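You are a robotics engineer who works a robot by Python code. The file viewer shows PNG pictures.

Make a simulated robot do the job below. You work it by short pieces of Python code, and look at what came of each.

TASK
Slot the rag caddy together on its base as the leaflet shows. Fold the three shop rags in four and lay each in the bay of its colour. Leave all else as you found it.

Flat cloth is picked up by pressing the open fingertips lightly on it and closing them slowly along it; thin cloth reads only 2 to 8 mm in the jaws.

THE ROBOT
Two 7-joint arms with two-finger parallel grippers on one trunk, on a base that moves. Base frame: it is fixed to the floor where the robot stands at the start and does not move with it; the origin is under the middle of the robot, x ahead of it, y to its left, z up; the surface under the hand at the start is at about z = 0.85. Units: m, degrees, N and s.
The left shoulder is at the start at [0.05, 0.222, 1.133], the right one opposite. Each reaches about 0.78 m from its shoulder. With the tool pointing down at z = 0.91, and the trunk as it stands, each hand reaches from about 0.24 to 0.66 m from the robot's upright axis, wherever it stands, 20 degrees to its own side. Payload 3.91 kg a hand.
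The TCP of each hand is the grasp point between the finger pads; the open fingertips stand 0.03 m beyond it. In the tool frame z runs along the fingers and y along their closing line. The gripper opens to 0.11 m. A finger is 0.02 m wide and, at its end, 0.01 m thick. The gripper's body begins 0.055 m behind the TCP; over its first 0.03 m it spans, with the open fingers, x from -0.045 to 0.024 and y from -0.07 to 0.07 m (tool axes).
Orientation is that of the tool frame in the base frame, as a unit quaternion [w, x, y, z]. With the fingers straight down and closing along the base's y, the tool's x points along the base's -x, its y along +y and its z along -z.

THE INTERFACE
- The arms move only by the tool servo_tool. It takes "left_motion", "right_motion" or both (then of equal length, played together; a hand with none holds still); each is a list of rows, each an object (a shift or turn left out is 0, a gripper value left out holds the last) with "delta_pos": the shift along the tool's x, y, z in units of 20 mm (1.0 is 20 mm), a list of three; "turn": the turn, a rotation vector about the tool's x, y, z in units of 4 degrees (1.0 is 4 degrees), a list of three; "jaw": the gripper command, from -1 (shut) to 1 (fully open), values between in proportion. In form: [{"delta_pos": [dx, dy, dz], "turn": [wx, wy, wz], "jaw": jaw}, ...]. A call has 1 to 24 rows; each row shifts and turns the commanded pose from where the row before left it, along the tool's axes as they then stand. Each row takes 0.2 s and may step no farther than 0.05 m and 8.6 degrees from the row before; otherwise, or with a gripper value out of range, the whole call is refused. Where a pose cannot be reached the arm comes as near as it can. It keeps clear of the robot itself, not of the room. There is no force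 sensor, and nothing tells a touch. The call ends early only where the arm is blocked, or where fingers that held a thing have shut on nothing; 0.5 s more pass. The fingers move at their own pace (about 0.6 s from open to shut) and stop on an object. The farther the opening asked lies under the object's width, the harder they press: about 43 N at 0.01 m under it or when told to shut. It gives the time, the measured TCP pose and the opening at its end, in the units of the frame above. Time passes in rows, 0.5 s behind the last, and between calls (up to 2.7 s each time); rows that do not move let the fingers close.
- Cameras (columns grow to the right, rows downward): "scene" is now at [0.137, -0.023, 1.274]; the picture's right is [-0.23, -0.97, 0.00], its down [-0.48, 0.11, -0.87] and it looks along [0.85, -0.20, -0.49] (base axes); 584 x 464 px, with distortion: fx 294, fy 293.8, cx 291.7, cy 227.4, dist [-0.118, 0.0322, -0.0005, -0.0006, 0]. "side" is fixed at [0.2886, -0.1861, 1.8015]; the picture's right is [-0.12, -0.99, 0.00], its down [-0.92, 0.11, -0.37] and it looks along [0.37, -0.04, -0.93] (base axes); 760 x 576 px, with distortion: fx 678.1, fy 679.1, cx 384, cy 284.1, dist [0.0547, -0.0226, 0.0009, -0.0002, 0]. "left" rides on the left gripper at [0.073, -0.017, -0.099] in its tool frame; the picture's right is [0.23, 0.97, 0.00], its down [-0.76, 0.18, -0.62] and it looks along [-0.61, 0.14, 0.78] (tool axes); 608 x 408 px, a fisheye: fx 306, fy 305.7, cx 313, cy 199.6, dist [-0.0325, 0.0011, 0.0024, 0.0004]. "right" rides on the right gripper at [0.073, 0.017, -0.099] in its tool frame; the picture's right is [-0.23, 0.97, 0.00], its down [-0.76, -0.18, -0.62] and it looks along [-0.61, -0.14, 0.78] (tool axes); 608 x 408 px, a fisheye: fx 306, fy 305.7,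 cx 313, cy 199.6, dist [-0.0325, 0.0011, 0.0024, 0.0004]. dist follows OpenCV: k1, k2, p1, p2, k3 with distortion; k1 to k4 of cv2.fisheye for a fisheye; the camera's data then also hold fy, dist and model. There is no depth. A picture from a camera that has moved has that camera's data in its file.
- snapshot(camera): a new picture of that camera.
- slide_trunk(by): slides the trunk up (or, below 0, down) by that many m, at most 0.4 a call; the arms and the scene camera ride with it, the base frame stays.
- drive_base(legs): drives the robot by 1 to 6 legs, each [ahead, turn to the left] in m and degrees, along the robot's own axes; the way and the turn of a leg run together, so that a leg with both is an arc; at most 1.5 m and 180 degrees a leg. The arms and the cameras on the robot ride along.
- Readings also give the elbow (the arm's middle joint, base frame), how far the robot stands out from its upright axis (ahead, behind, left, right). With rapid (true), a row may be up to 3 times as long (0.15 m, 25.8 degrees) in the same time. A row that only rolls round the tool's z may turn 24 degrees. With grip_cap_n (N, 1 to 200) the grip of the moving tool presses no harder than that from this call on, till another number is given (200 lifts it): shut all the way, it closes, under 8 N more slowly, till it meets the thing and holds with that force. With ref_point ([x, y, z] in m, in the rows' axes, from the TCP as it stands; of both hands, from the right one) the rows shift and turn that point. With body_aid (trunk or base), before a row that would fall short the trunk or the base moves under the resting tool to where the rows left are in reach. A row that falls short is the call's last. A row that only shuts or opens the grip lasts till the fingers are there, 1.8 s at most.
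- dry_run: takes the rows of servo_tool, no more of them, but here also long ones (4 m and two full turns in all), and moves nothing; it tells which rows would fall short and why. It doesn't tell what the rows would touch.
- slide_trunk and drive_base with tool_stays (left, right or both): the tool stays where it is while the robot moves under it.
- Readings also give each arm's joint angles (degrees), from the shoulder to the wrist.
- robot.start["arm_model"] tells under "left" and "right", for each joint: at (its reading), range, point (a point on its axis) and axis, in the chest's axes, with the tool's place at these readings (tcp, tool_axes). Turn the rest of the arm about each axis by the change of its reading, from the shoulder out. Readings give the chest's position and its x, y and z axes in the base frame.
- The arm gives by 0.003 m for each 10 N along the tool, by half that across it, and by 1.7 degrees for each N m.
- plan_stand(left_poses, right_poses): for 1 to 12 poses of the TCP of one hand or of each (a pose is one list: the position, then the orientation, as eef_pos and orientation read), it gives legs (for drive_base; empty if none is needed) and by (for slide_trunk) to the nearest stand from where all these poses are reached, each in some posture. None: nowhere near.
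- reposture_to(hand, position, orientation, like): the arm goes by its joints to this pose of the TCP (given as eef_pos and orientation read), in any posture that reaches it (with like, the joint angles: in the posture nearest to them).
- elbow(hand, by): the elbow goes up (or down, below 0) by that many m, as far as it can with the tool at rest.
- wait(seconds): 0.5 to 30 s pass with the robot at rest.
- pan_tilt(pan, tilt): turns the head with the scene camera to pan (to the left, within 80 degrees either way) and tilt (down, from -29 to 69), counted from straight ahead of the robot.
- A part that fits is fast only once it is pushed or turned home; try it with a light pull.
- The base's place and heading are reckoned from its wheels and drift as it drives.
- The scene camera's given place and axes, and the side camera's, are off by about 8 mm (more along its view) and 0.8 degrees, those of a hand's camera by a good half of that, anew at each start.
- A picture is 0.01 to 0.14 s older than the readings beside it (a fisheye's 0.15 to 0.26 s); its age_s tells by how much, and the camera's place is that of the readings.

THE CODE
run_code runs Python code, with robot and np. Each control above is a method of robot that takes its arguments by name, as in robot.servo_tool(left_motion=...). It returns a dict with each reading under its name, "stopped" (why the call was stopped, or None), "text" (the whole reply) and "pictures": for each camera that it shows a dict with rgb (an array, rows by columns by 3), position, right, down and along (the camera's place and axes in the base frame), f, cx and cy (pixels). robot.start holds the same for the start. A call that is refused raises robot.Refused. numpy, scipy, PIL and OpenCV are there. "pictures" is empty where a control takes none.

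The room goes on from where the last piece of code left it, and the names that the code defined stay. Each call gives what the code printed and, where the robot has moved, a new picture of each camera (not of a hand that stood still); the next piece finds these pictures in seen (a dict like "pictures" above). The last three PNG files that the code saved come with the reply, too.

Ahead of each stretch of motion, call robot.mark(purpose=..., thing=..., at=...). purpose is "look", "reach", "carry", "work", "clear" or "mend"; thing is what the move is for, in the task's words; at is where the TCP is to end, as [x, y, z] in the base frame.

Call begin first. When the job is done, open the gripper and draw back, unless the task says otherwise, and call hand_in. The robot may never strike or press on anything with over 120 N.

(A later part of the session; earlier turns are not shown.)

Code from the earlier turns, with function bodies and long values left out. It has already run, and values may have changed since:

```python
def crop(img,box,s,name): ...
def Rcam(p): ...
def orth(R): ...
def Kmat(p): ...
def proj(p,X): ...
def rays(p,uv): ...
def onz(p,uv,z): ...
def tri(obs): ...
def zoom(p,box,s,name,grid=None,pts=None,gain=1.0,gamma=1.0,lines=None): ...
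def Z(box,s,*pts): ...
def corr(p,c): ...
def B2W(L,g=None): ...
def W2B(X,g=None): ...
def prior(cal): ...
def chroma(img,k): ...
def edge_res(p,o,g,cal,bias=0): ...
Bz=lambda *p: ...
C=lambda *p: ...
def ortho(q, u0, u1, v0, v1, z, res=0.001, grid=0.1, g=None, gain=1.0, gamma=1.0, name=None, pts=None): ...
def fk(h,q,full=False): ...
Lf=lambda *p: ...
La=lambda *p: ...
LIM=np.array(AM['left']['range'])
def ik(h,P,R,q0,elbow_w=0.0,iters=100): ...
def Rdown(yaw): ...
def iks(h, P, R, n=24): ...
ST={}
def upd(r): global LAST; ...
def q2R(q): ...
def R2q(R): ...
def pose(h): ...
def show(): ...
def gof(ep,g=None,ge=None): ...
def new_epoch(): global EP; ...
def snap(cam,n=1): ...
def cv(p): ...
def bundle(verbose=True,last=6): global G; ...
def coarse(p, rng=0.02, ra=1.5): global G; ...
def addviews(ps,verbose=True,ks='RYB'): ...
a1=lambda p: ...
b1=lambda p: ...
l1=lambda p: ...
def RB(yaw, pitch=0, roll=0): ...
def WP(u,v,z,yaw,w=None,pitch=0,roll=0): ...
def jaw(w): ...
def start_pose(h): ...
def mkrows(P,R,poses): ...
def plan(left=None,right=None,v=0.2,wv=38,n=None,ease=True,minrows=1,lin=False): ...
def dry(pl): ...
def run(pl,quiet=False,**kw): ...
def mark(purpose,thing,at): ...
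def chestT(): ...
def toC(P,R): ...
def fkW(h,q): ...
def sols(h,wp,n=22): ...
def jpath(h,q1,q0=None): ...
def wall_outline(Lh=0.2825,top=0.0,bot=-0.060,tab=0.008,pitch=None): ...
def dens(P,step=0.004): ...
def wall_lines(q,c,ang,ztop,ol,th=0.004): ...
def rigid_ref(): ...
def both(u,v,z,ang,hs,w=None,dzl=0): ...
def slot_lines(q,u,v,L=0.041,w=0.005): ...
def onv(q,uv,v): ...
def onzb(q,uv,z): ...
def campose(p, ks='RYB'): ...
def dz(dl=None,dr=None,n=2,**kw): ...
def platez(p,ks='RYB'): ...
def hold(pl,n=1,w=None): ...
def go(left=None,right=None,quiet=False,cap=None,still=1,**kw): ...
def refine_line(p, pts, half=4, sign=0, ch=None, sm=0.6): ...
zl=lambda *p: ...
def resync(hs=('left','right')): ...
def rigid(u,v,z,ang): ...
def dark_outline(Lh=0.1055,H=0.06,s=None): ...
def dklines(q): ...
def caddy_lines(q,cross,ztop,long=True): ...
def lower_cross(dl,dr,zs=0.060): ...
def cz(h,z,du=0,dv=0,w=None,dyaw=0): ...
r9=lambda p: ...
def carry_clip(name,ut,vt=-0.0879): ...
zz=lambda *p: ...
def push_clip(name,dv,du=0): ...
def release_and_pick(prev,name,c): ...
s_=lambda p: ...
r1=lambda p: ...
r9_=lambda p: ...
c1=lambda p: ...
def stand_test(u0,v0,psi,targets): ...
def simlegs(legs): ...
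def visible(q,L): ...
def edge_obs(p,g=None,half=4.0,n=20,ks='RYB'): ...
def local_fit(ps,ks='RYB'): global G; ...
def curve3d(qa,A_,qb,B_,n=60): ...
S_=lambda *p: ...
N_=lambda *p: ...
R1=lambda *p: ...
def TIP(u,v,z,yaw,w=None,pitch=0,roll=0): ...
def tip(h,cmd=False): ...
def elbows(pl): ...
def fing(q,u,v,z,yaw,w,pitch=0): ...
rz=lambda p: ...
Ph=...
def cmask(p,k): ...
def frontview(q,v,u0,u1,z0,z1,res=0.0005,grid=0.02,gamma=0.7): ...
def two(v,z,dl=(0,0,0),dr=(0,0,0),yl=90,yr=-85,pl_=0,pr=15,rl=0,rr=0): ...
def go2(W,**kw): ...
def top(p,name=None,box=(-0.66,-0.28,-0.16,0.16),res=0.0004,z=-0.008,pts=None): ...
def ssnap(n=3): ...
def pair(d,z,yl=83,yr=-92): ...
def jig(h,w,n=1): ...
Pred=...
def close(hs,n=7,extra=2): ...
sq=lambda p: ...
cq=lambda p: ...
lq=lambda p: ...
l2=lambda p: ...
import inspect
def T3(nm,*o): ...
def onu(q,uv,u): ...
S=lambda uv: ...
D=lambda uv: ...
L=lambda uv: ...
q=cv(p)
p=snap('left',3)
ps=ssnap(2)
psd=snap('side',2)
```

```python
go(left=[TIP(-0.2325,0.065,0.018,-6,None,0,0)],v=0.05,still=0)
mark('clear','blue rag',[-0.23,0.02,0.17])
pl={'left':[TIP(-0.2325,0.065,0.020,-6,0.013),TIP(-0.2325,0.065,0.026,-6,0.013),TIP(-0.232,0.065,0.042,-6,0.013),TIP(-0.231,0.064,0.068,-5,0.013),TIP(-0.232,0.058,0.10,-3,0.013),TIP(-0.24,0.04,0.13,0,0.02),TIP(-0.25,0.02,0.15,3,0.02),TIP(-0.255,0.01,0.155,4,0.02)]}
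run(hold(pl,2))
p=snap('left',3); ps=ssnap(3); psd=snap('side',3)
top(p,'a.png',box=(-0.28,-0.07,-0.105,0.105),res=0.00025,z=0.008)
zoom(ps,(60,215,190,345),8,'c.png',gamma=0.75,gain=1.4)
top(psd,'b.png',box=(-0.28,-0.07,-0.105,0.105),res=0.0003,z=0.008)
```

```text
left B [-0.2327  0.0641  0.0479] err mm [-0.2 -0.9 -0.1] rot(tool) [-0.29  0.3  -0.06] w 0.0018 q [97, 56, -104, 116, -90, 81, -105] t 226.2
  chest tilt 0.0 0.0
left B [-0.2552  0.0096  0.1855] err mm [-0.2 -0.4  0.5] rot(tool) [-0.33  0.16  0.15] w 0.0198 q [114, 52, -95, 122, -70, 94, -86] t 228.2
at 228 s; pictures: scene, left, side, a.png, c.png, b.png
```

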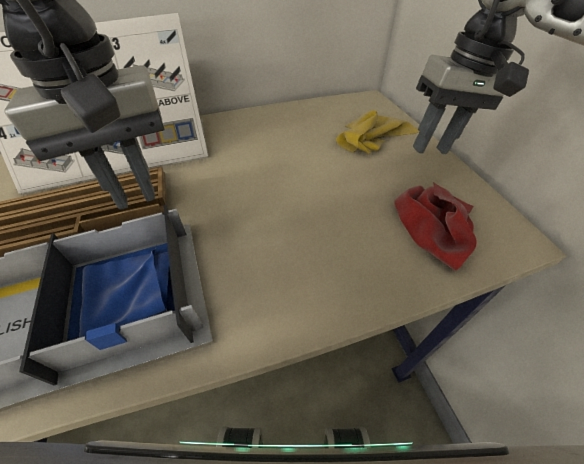

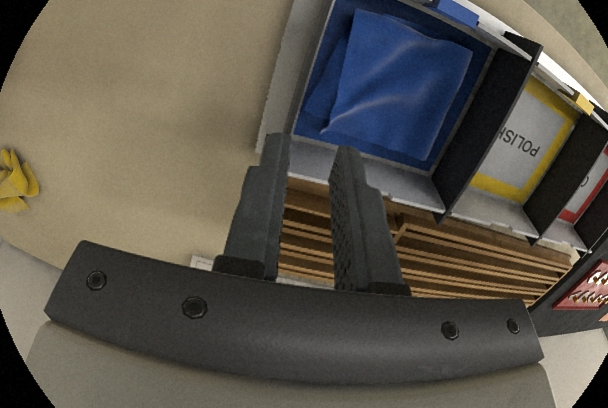

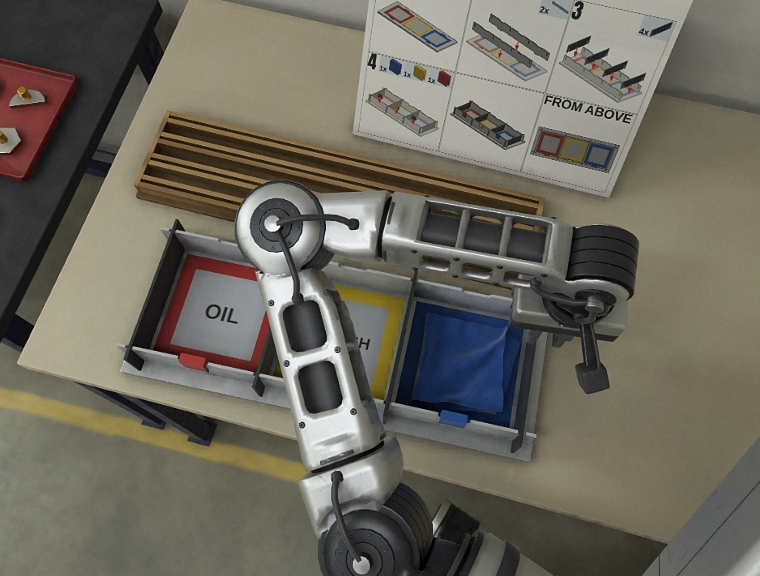

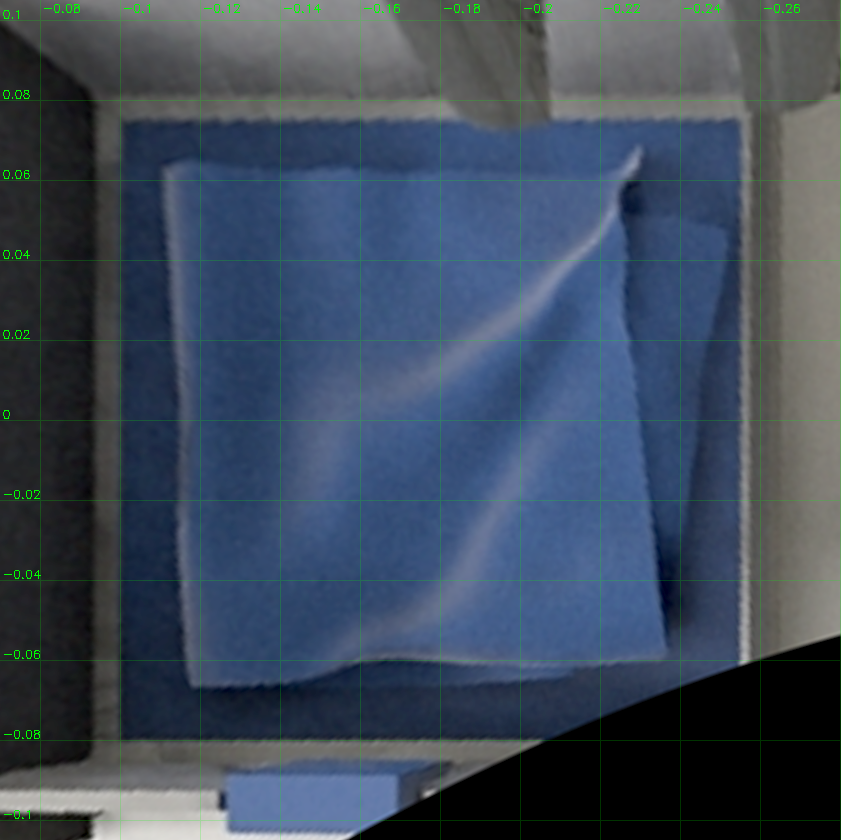

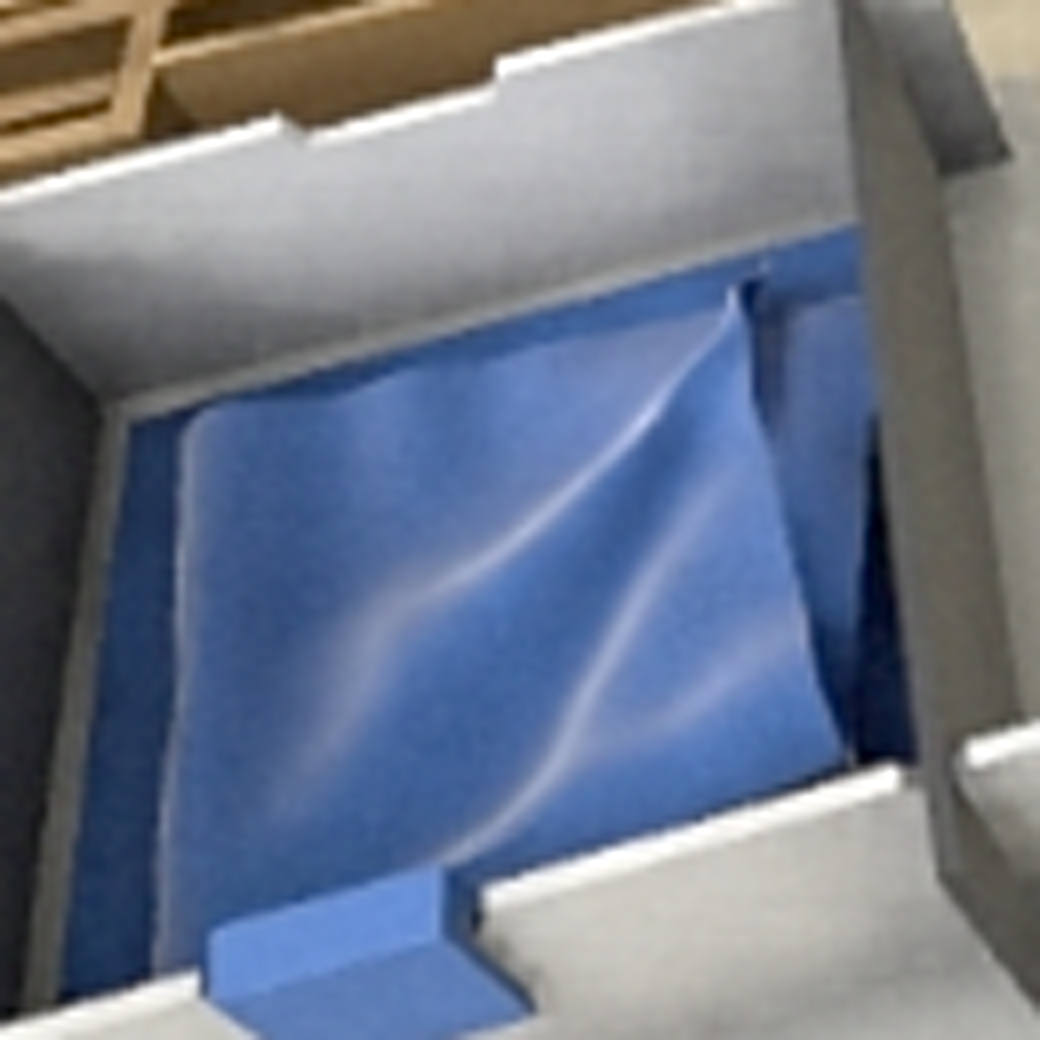

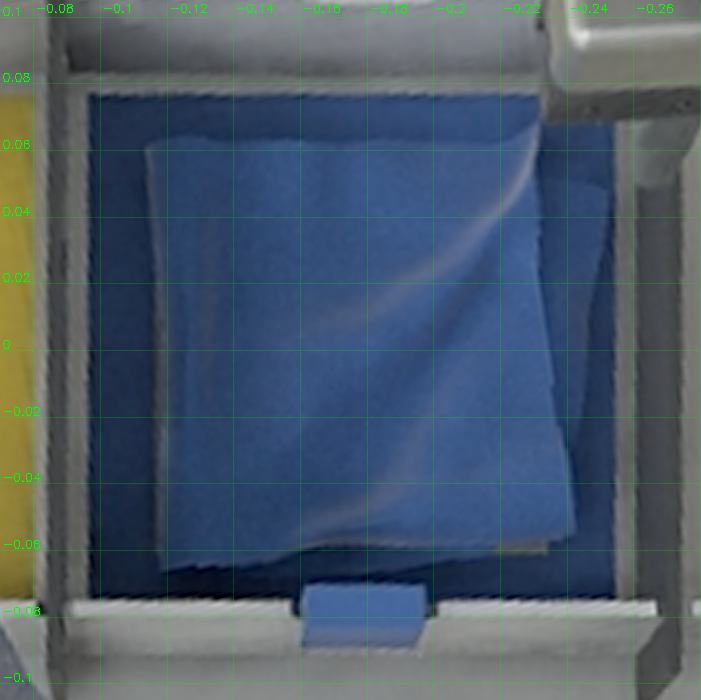

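```python
pr=snap('right',5); ps=ssnap(6)
Pr1,Ps1=pr,ps
zoom(pr,(120,0,330,170),6,'a.png',gamma=0.75,gain=1.15)
zoom(ps,(385,172,490,280),10,'b.png',gamma=0.75,gain=1.15)
zoom(Pred['right'],(130,0,480,260),4,'c.png',gamma=0.75,gain=1.15)
print(W2B(Pred['right']['position']),W2B(pr['position']),list(Ph.keys()) if isinstance(Ph,dict) else type(Ph))
```

```text
[[-0.67849588 -0.06402094  0.30795444]] [[-0.66900658 -0.0607341   0.25155444]] ['scene', 'left', 'right', 'side']
at 228 s; pictures: a.png, b.png, c.png
```

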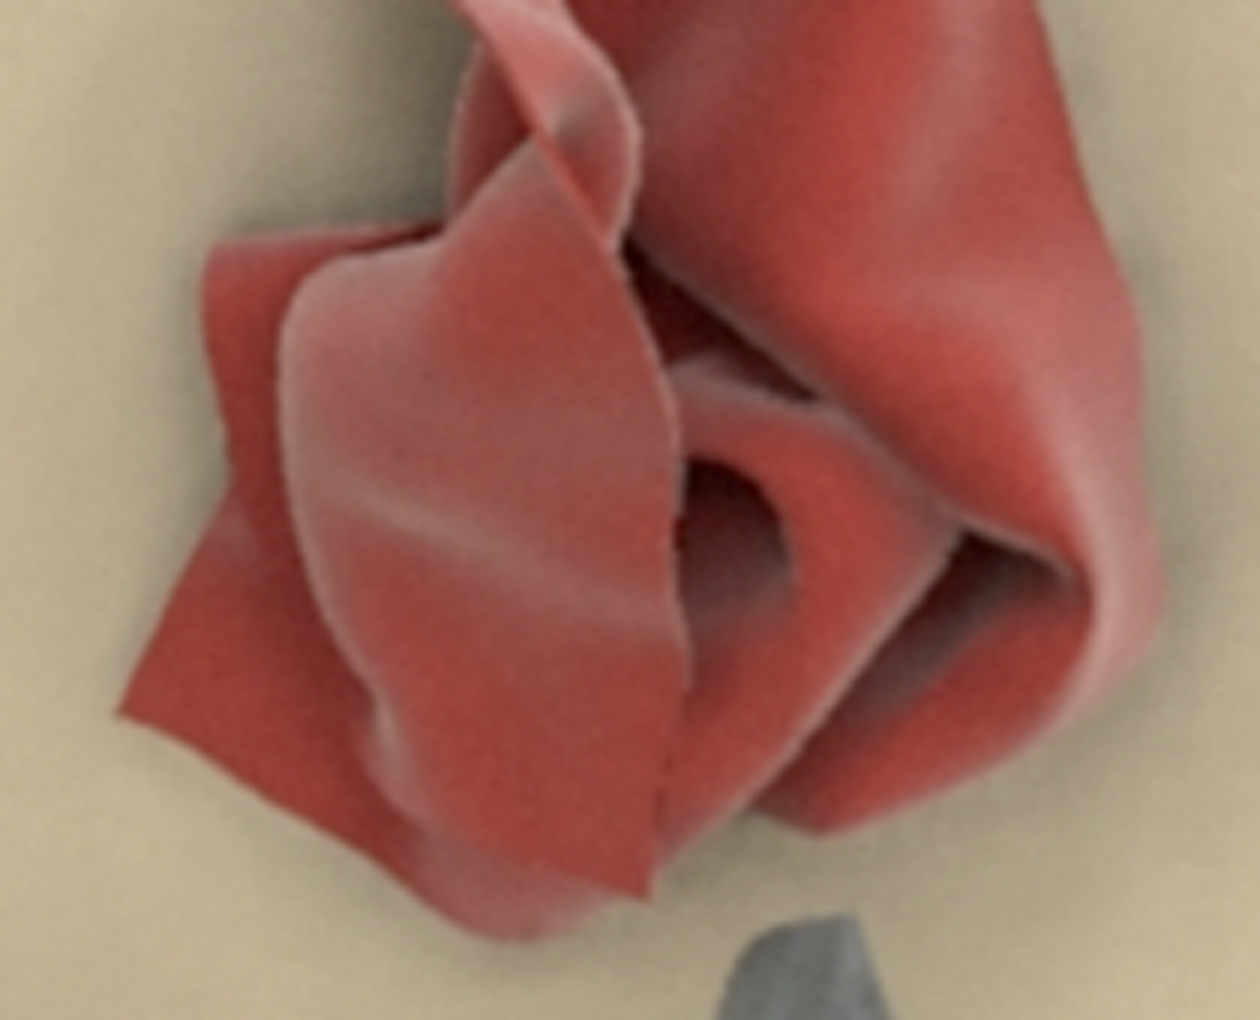

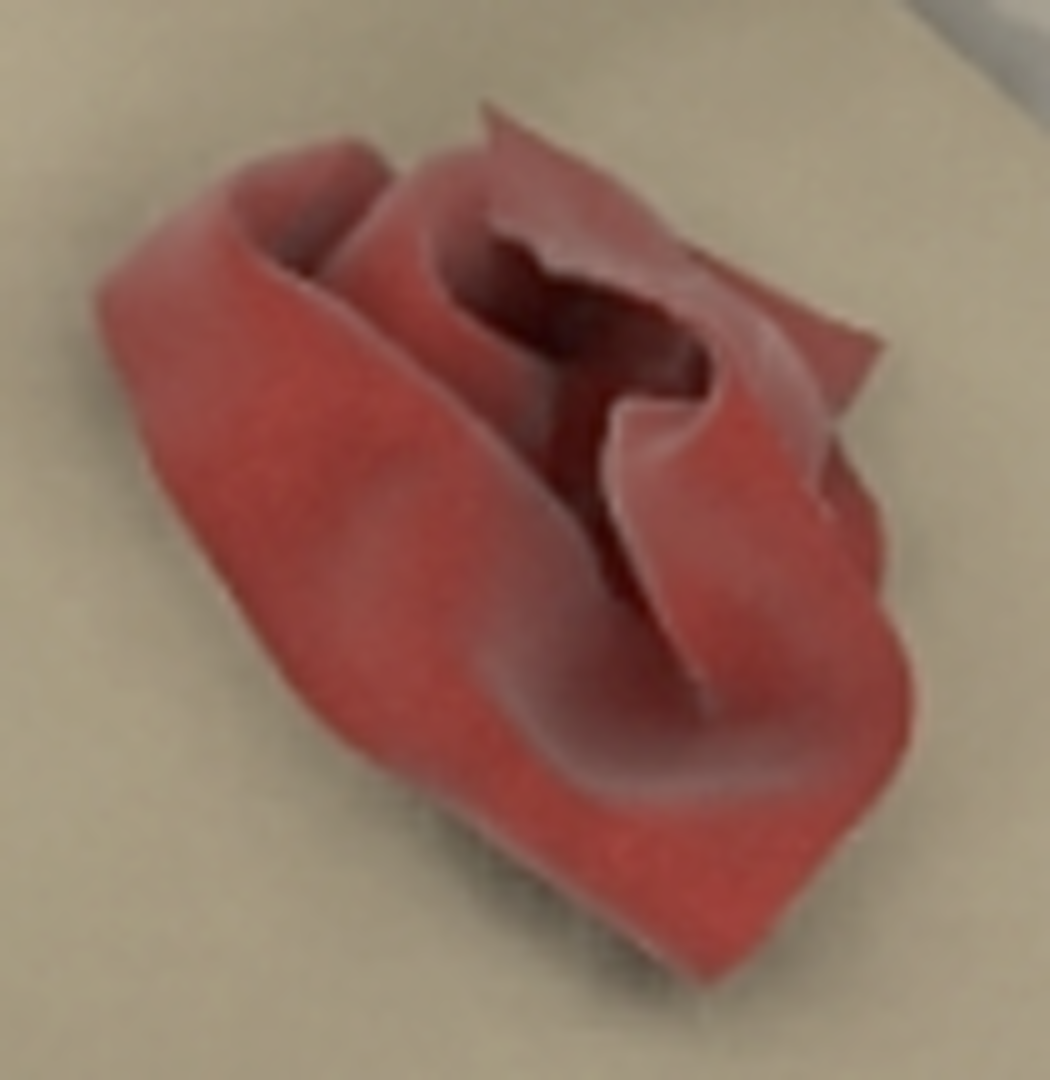

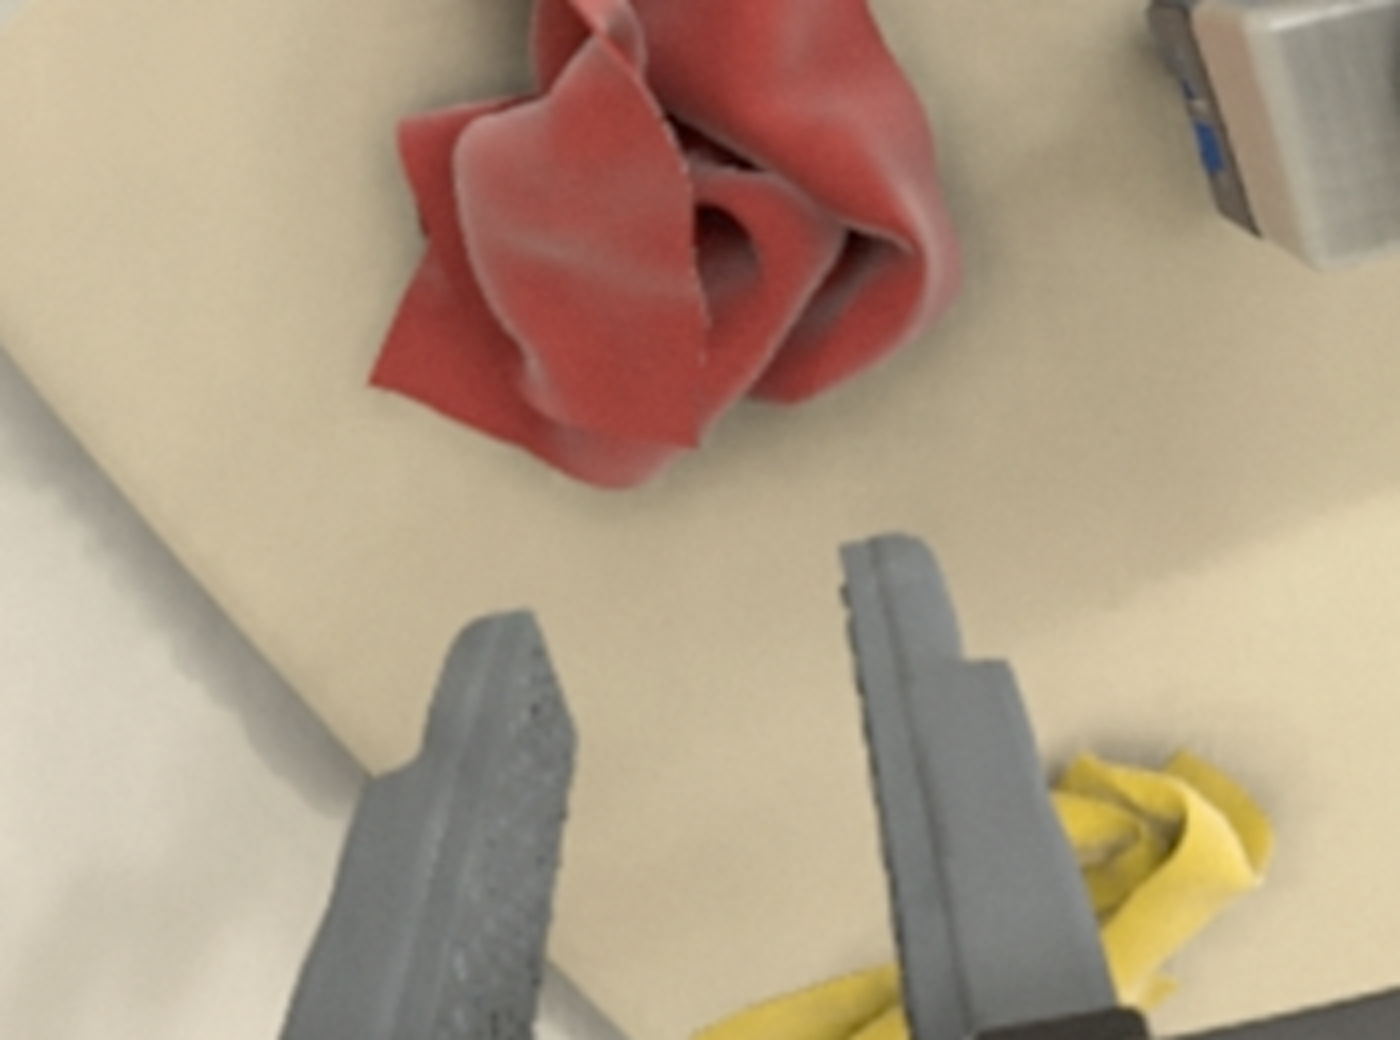

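```python
qs,qr=cv(ps),cv(pr)
S=lambda uv:(qs,(385,172),10,uv); R_=lambda uv:(qr,(120,0),6,uv)
A_=T3('A',S((485,98)),R_((650,902)))
B_=T3('B',S((887,343)),R_((116,714)))
T3('notch',S((833,425)),R_((232,475)))
T3('bend',S((880,590)),R_((207,248)))
T3('peak',S((615,403)),R_((640,140)))
np.set_printoptions(suppress=True)
A=Z((120,0),6,(650,900),(660,790),(688,680),(675,550),(682,430),(655,330),(618,255),(640,140),(590,50))
B=Z((385,172),10,(485,100),(493,160),(497,215),(540,262),(600,282),(680,320),(712,360),(715,400),(670,403),(618,403),(605,460),(625,540),(705,705))
print(curve3d(qr,A,qs,B).round(4))
A=Z((120,0),6,(650,900),(540,870),(430,830),(378,710),(315,580),(283,430),(290,310),(330,265),(440,240))
B=Z((385,172),10,(485,100),(560,140),(640,200),(690,250),(760,320),(810,395),(830,440),(820,500),(830,520))
print(curve3d(qr,A,qs,B).round(4))
top(ps,'a.png',box=(-0.90,-0.60,-0.16,0.12),res=0.0004,z=0.02);top(pr,'b.png',box=(-0.90,-0.60,-0.16,0.12),res=0.0004,z=0.02);
```

```text
A [-0.7419  0.0285  0.0299] [[-0.1, -0.0], [-0.1, -0.1]]
B [-0.8149 -0.0278 -0.0081] [[-0.3, -0.1], [-0.6, -0.1]]
notch [-0.7708 -0.0502  0.006 ] [[-0.5, -0.1], [-0.8, -0.2]]
bend [-0.7607 -0.0807 -0.0039] [[-0.1, -0.0], [-0.2, -0.0]]
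peak [-0.6926 -0.06    0.0473] [[1.1, 0.4], [2.5, 1.1]]
[[-0.7419  0.0284  0.0296  0.0004]
 [-0.7326  0.0148  0.0299  0.0001]
 [-0.7209  0.0018  0.0342  0.    ]
 [-0.7138 -0.0146  0.0367 -0.    ]
 [-0.7042 -0.0293  0.0475 -0.0001]
 [-0.7003 -0.042   0.0559  0.0002]
 [-0.6993 -0.0515  0.0601  0.    ]
 [-0.6907 -0.0614  0.0694  0.    ]
 [-0.6917 -0.0724  0.0646 -0.    ]]
[[-0.7419  0.0284  0.0296  0.0004]
 [-0.7553  0.0197  0.0232 -0.0001]
 [-0.7702  0.0098  0.0133 -0.0001]
 [-0.7651 -0.0107  0.0176  0.    ]
 [-0.762  -0.0316  0.0198  0.0001]
 [-0.7538 -0.0518  0.023  -0.    ]
 [-0.743  -0.065   0.0289 -0.    ]
 [-0.7323 -0.0668  0.0404 -0.    ]
 [-0.7147 -0.0623  0.0597 -0.    ]]
at 228 s; pictures: a.png, b.png
```

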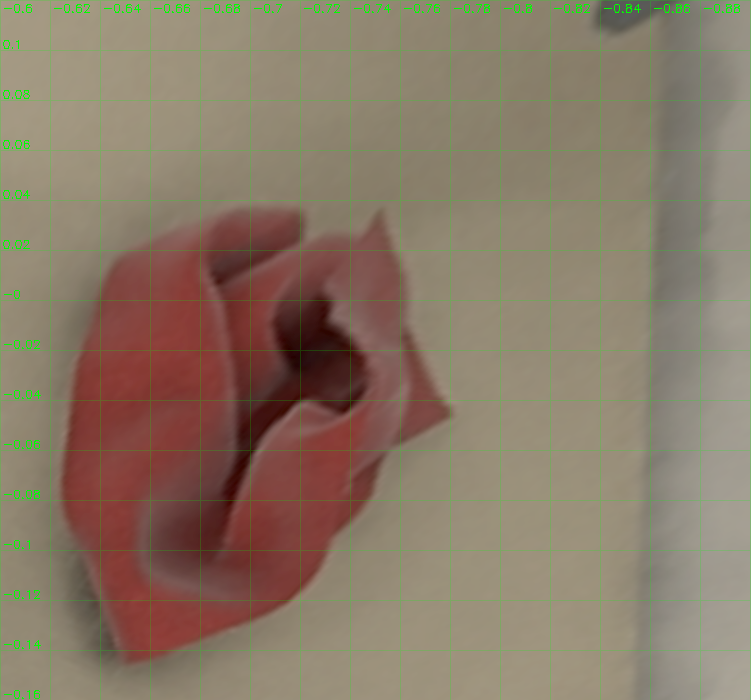

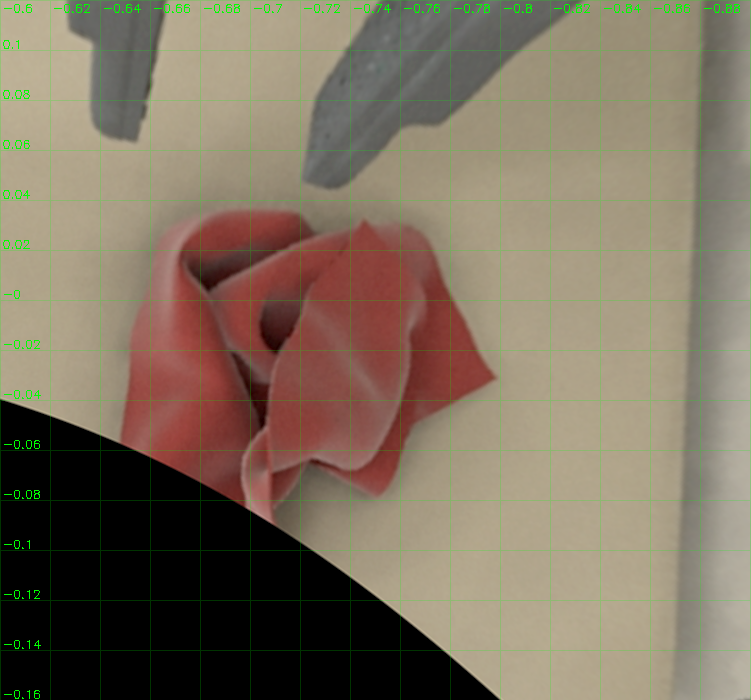

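```python
A=Z((120,0),6,(950,540),(880,635),(810,735),(740,800),(665,860))
B=Z((385,172),10,(325,280),(360,230),(400,180),(440,150),(480,148))
print(curve3d(qr,A,qs,B).round(4))
A=Z((120,0),6,(700,460),(760,480),(790,540),(795,600))
B=Z((385,172),10,(550,365),(490,335),(440,290),(420,235),(440,190))
print(curve3d(qr,A,qs,B).round(4))
for h in('left','right'):
    print(h,[ (j['range']) for j in robot.start['arm_model'][h]['joints']] if 'joints' in robot.start['arm_model'][h] else robot.start['arm_model'][h].keys())
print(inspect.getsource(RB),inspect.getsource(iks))
for nm,wp in [('A',TIP(-0.737,0.018,0.022,-63)),('B',TIP(-0.803,-0.03,-0.011,-38)),('Bp',TIP(-0.803,-0.03,-0.011,-38,None,-15))]:
    print(nm);elbows({'right':[wp]});print([(round(sw),np.round(q).astype(int).tolist()) for sw,q in sols('right',wp) if round(sw)==90])
print(ST['right_joint angles'],W2B(ST['right_elbow']) if 'right_elbow' in ST else ST.keys())
```

```text
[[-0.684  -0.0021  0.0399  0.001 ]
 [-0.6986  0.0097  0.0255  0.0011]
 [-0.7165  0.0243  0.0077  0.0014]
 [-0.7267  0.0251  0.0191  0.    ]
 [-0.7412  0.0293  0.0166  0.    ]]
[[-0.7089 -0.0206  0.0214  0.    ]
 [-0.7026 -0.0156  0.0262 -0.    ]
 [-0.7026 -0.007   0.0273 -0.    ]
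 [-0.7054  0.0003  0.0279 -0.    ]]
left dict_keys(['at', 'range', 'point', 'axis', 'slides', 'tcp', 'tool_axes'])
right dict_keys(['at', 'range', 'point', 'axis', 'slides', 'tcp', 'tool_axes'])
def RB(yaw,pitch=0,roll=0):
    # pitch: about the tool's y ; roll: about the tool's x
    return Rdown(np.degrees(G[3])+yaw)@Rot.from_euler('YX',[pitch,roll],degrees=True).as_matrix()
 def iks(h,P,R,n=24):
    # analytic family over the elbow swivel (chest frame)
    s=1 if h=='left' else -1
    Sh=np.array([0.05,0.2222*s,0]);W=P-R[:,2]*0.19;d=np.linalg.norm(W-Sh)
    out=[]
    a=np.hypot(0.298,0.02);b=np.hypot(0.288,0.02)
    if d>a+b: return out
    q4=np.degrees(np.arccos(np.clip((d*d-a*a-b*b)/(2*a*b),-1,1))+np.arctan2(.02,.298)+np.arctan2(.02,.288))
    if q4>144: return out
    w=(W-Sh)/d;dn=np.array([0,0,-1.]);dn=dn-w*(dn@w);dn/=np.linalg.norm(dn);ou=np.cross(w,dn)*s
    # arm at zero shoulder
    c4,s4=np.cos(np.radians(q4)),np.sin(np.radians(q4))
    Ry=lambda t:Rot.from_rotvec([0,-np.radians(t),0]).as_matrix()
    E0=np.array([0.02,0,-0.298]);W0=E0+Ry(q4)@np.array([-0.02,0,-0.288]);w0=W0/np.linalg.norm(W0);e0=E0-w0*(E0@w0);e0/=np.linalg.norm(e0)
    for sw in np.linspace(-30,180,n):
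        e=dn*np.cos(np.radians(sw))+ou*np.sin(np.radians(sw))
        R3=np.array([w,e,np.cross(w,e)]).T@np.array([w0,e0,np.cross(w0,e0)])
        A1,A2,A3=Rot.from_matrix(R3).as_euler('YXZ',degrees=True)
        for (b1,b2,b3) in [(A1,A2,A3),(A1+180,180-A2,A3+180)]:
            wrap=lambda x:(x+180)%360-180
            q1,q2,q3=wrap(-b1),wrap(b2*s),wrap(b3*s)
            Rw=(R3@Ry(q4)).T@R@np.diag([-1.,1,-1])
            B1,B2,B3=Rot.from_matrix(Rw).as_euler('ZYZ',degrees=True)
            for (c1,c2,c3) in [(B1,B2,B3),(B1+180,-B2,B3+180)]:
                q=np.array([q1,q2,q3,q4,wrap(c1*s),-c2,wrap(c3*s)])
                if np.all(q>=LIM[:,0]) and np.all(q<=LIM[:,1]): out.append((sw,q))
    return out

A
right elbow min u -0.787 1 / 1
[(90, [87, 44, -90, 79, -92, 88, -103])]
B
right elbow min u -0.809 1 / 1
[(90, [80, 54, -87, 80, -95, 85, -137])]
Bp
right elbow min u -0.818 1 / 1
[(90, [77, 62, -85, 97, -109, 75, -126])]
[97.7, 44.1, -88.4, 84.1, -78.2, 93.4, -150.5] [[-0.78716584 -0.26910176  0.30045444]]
at 228 s; pictures: none, as the robot has not moved
```

```python
print(LIM.tolist())
mark('reach','red rag',[-0.805,-0.023,0.02])
pl=hold(plan(right=[TIP(-0.765,-0.012,0.10,-20,0.028,0,-2),TIP(-0.803,-0.022,0.06,-25,0.028),TIP(-0.805,-0.023,0.015,-25,0.028)],v=[0.2,0.15,0.1]),2)
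elbows(pl);r=dry(pl)
if 'short' not in r['text']:
    run(pl)
    p=snap('right',3); q=cv(p)
    zoom(p,(180,0,480,260),4,'a.png',gamma=0.7,lines=fing(q,-0.805,-0.023,-0.010,-25,0.028))
    top(p,'b.png',box=(-0.92,-0.70,-0.10,0.08),res=0.00025,z=-0.009)
    print(W2B(ST['right_elbow']))
```

```text
[[-66.0, 170.0], [-23.0, 147.0], [-147.0, 147.0], [2.0, 144.0], [-164.0, 164.0], [-115.0, 115.0], [-172.0, 172.0]]
right elbow min u -0.808 10 / 10
10 rows; every row is in reach
right B [-0.8041 -0.0231  0.0437] err mm [ 0.9 -0.1 -1.3] rot(tool) [-0.36  0.02  0.14] w 0.0285 q [88, 54, -93, 78, -90, 84, -150] t 230.3
[[-0.80815579 -0.31158024  0.26045444]]
at 230 s; pictures: scene, right, side, a.png, b.png
```

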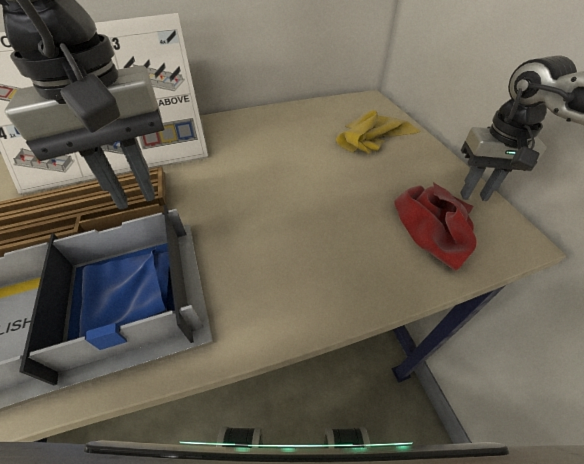

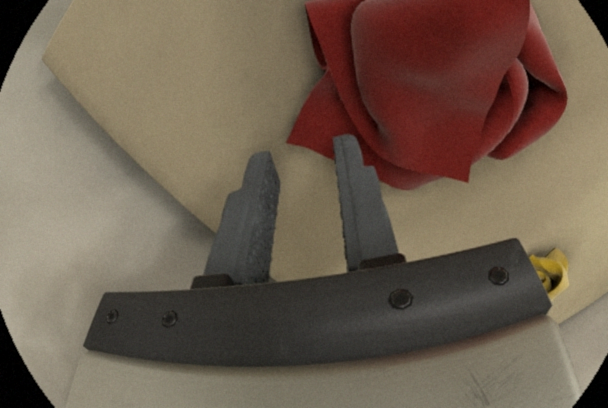

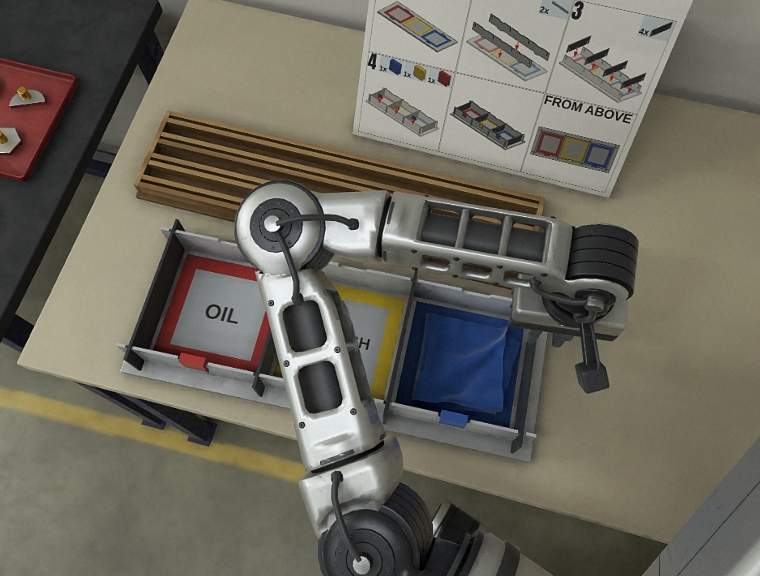

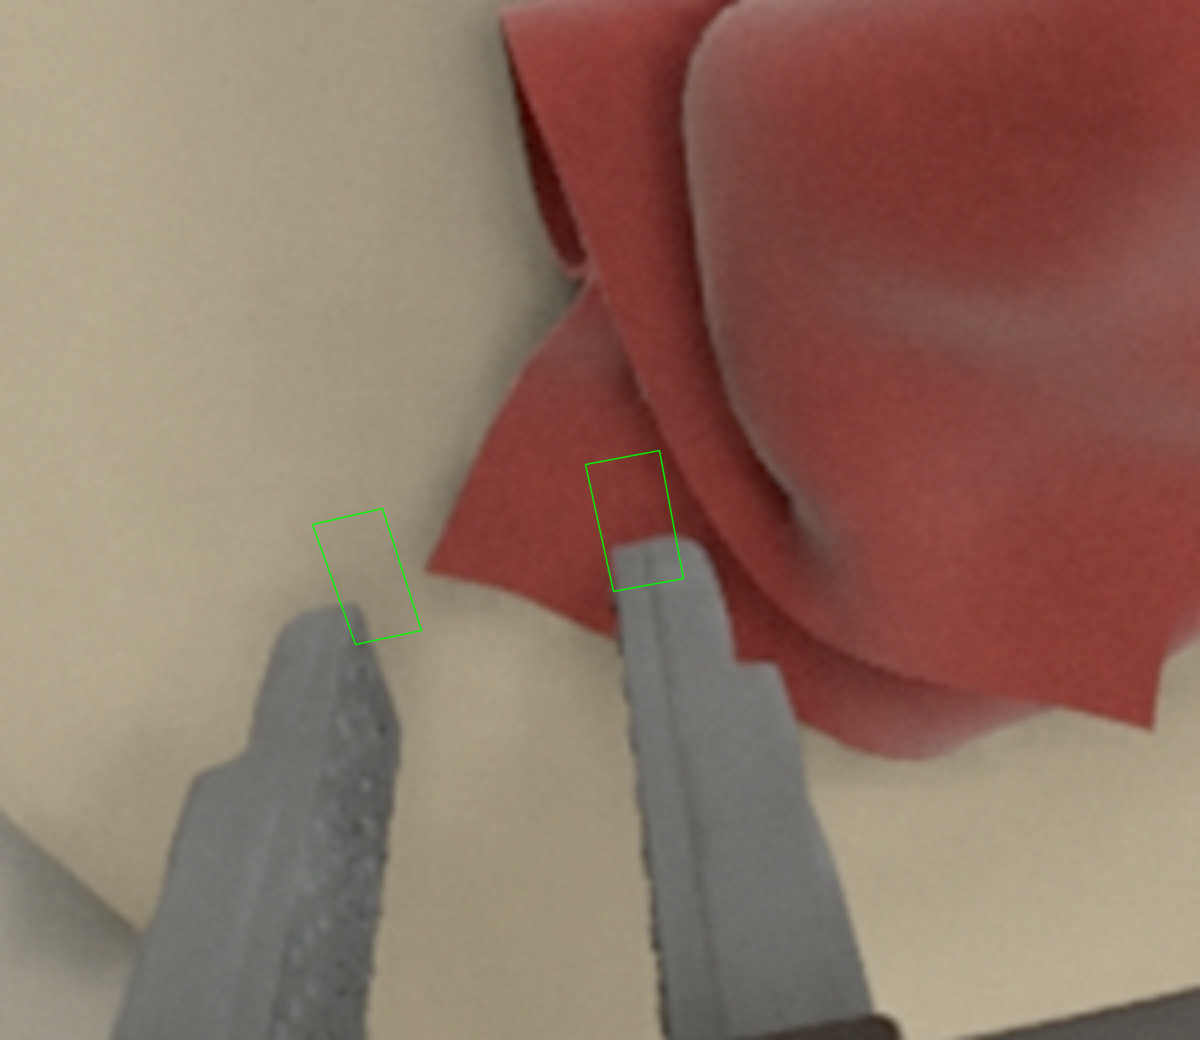

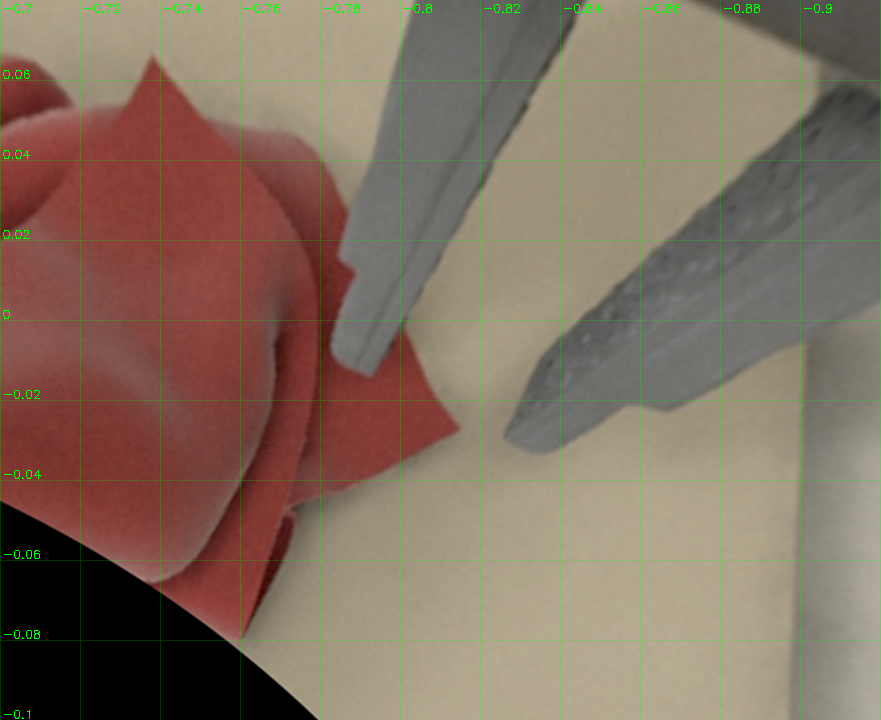

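```python
go(right=[TIP(-0.8065,-0.0235,-0.0107,-25,0.028)],v=0.06,still=1)
print(tip('right'))
def close2(hs,ws=(0.021,0.014,0.0,0.0)):
    pl={}
    for h in hs:
        P,R=start_pose(h)
        pl[h]=[(P+np.array([0,0,0.0001*(-1)**i*(i<len(ws)-1)]),R,w) for i,w in enumerate(ws)]
    t0=ST['t'];r=run(pl);print([(h,tip(h).round(4).tolist()) for h in hs],'took',round(ST['t']-t0,1));return r
close2(['right'])
p=snap('right',2)
zoom(p,(180,0,480,260),4,'a.png',gamma=0.7)
```

```text
right B [-0.8057 -0.0232  0.0192] err mm [ 0.8  0.3 -0.1] rot(tool) [-0.55 -0.15  0.14] w 0.0285 q [86, 53, -96, 77, -90, 81, -151] t 231.5
  chest tilt 0.0002 -0.0001
[-0.80551681 -0.02302923 -0.01084406]
right B [-0.8052 -0.0231  0.0194] err mm [1.3 0.4 0.1] rot(tool) [-0.19 -0.17  0.14] w 0.0018 q [86, 53, -96, 78, -90, 81, -150] t 242.2
[('right', [-0.8051, -0.023, -0.0106])] took 10.7
at 242 s; pictures: scene, right, side, a.png
```

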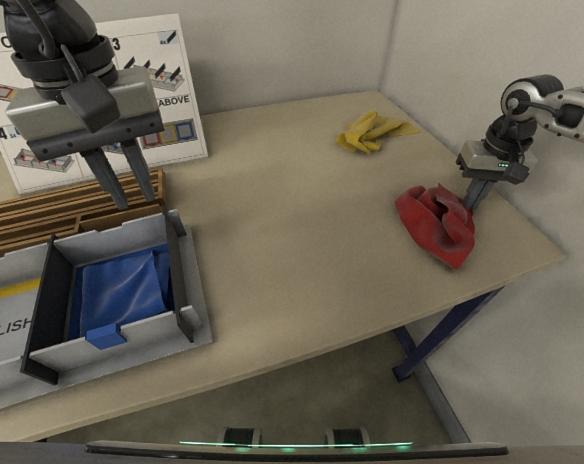

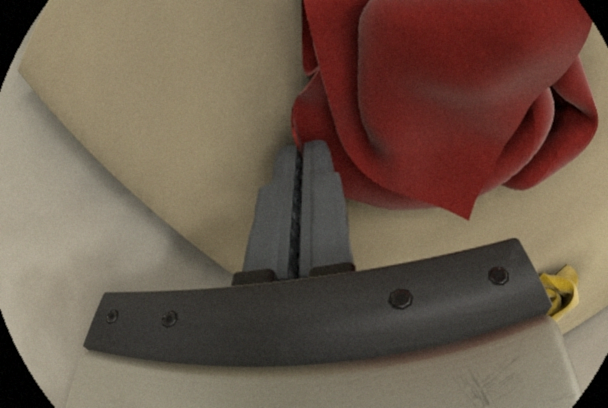

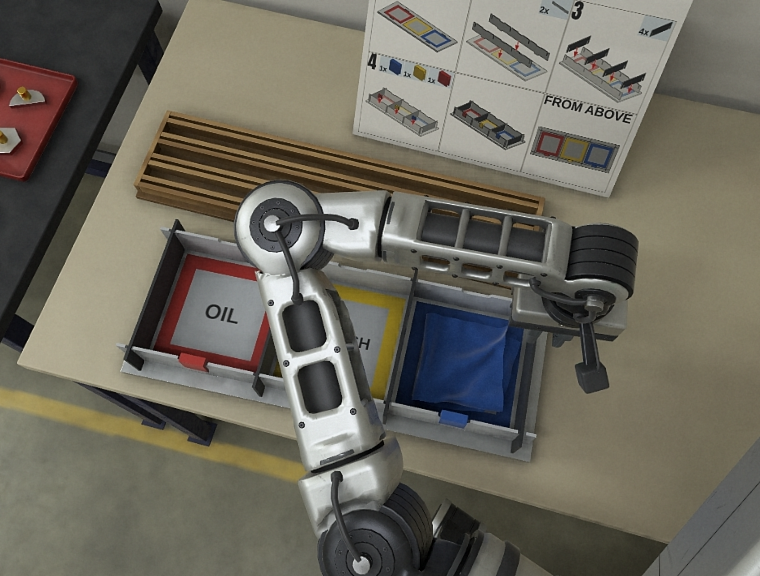

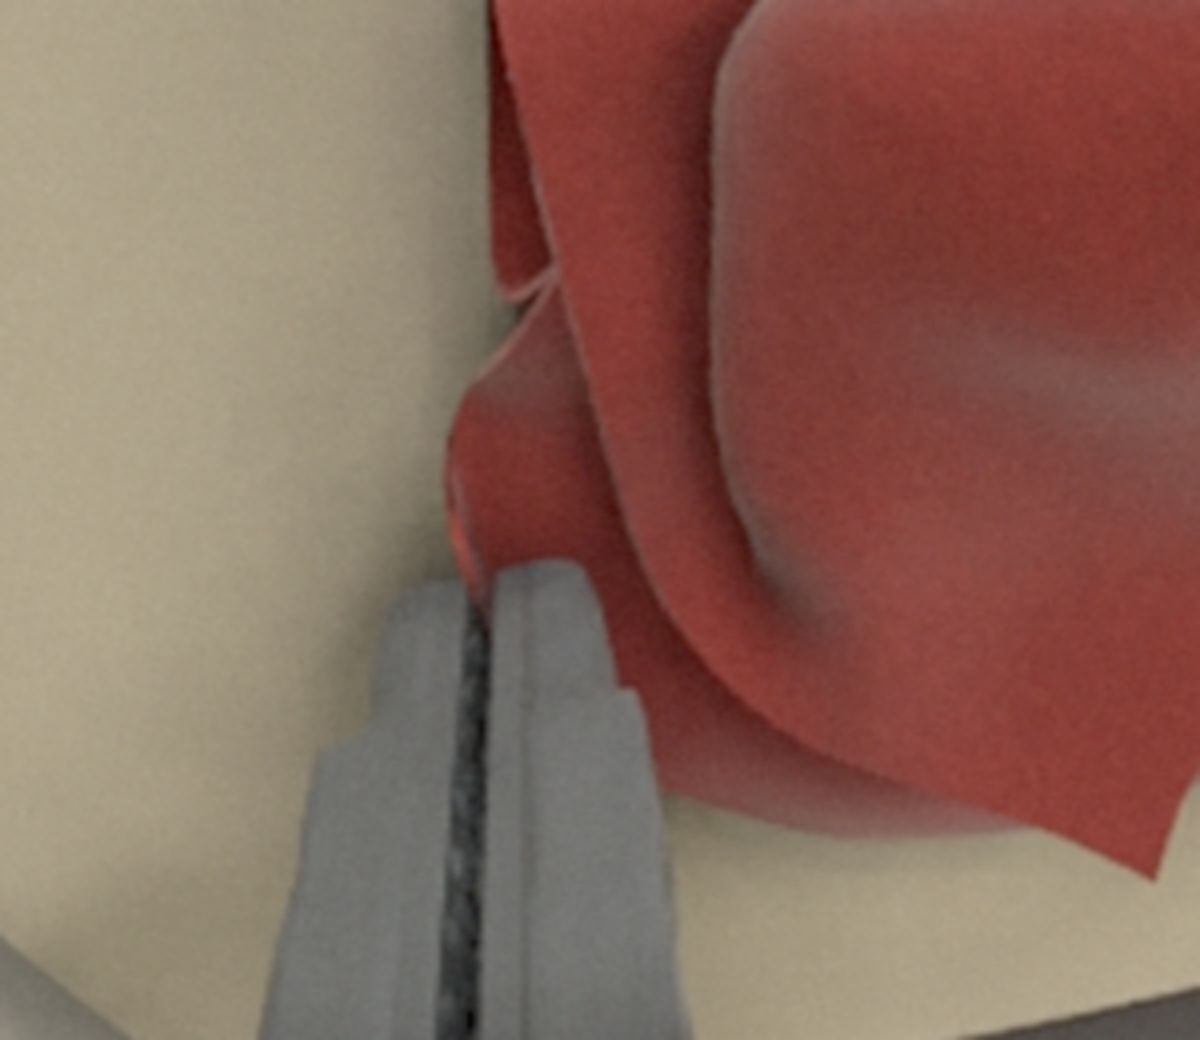

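```python
mark('work','red rag',[-0.55,0.0,0.41])
Wp=[TIP(-0.80,-0.022,0.05,-27),TIP(-0.755,-0.015,0.17,-42,None,0),TIP(-0.66,-0.005,0.30,-65,None,10),TIP(-0.54,0.0,0.385,-85,None,22)]
pl=hold(plan(right=Wp,v=[0.14,0.22,0.22,0.18]),4)
elbows(pl);r=dry(pl)
if 'short' not in r['text']:
    run(pl)
    pr=snap('right',1); ps=ssnap(1)
    zoom(ps,(230,0,450,300),4,'a.png',gamma=0.7)
    zoom(pr,(130,0,480,300),3,'b.png',gamma=0.7)
```

```text
right elbow min u -0.808 15 / 18
18 rows; every row is in reach
right B [-0.5512  0.0009  0.4129] err mm [ 0. -0.  0.] rot(tool) [-0.28  0.21  0.25] w 0.0018 q [130, 21, -96, 57, -40, 110, -66] t 245.9
at 247 s; pictures: scene, right, side, a.png, b.png
```

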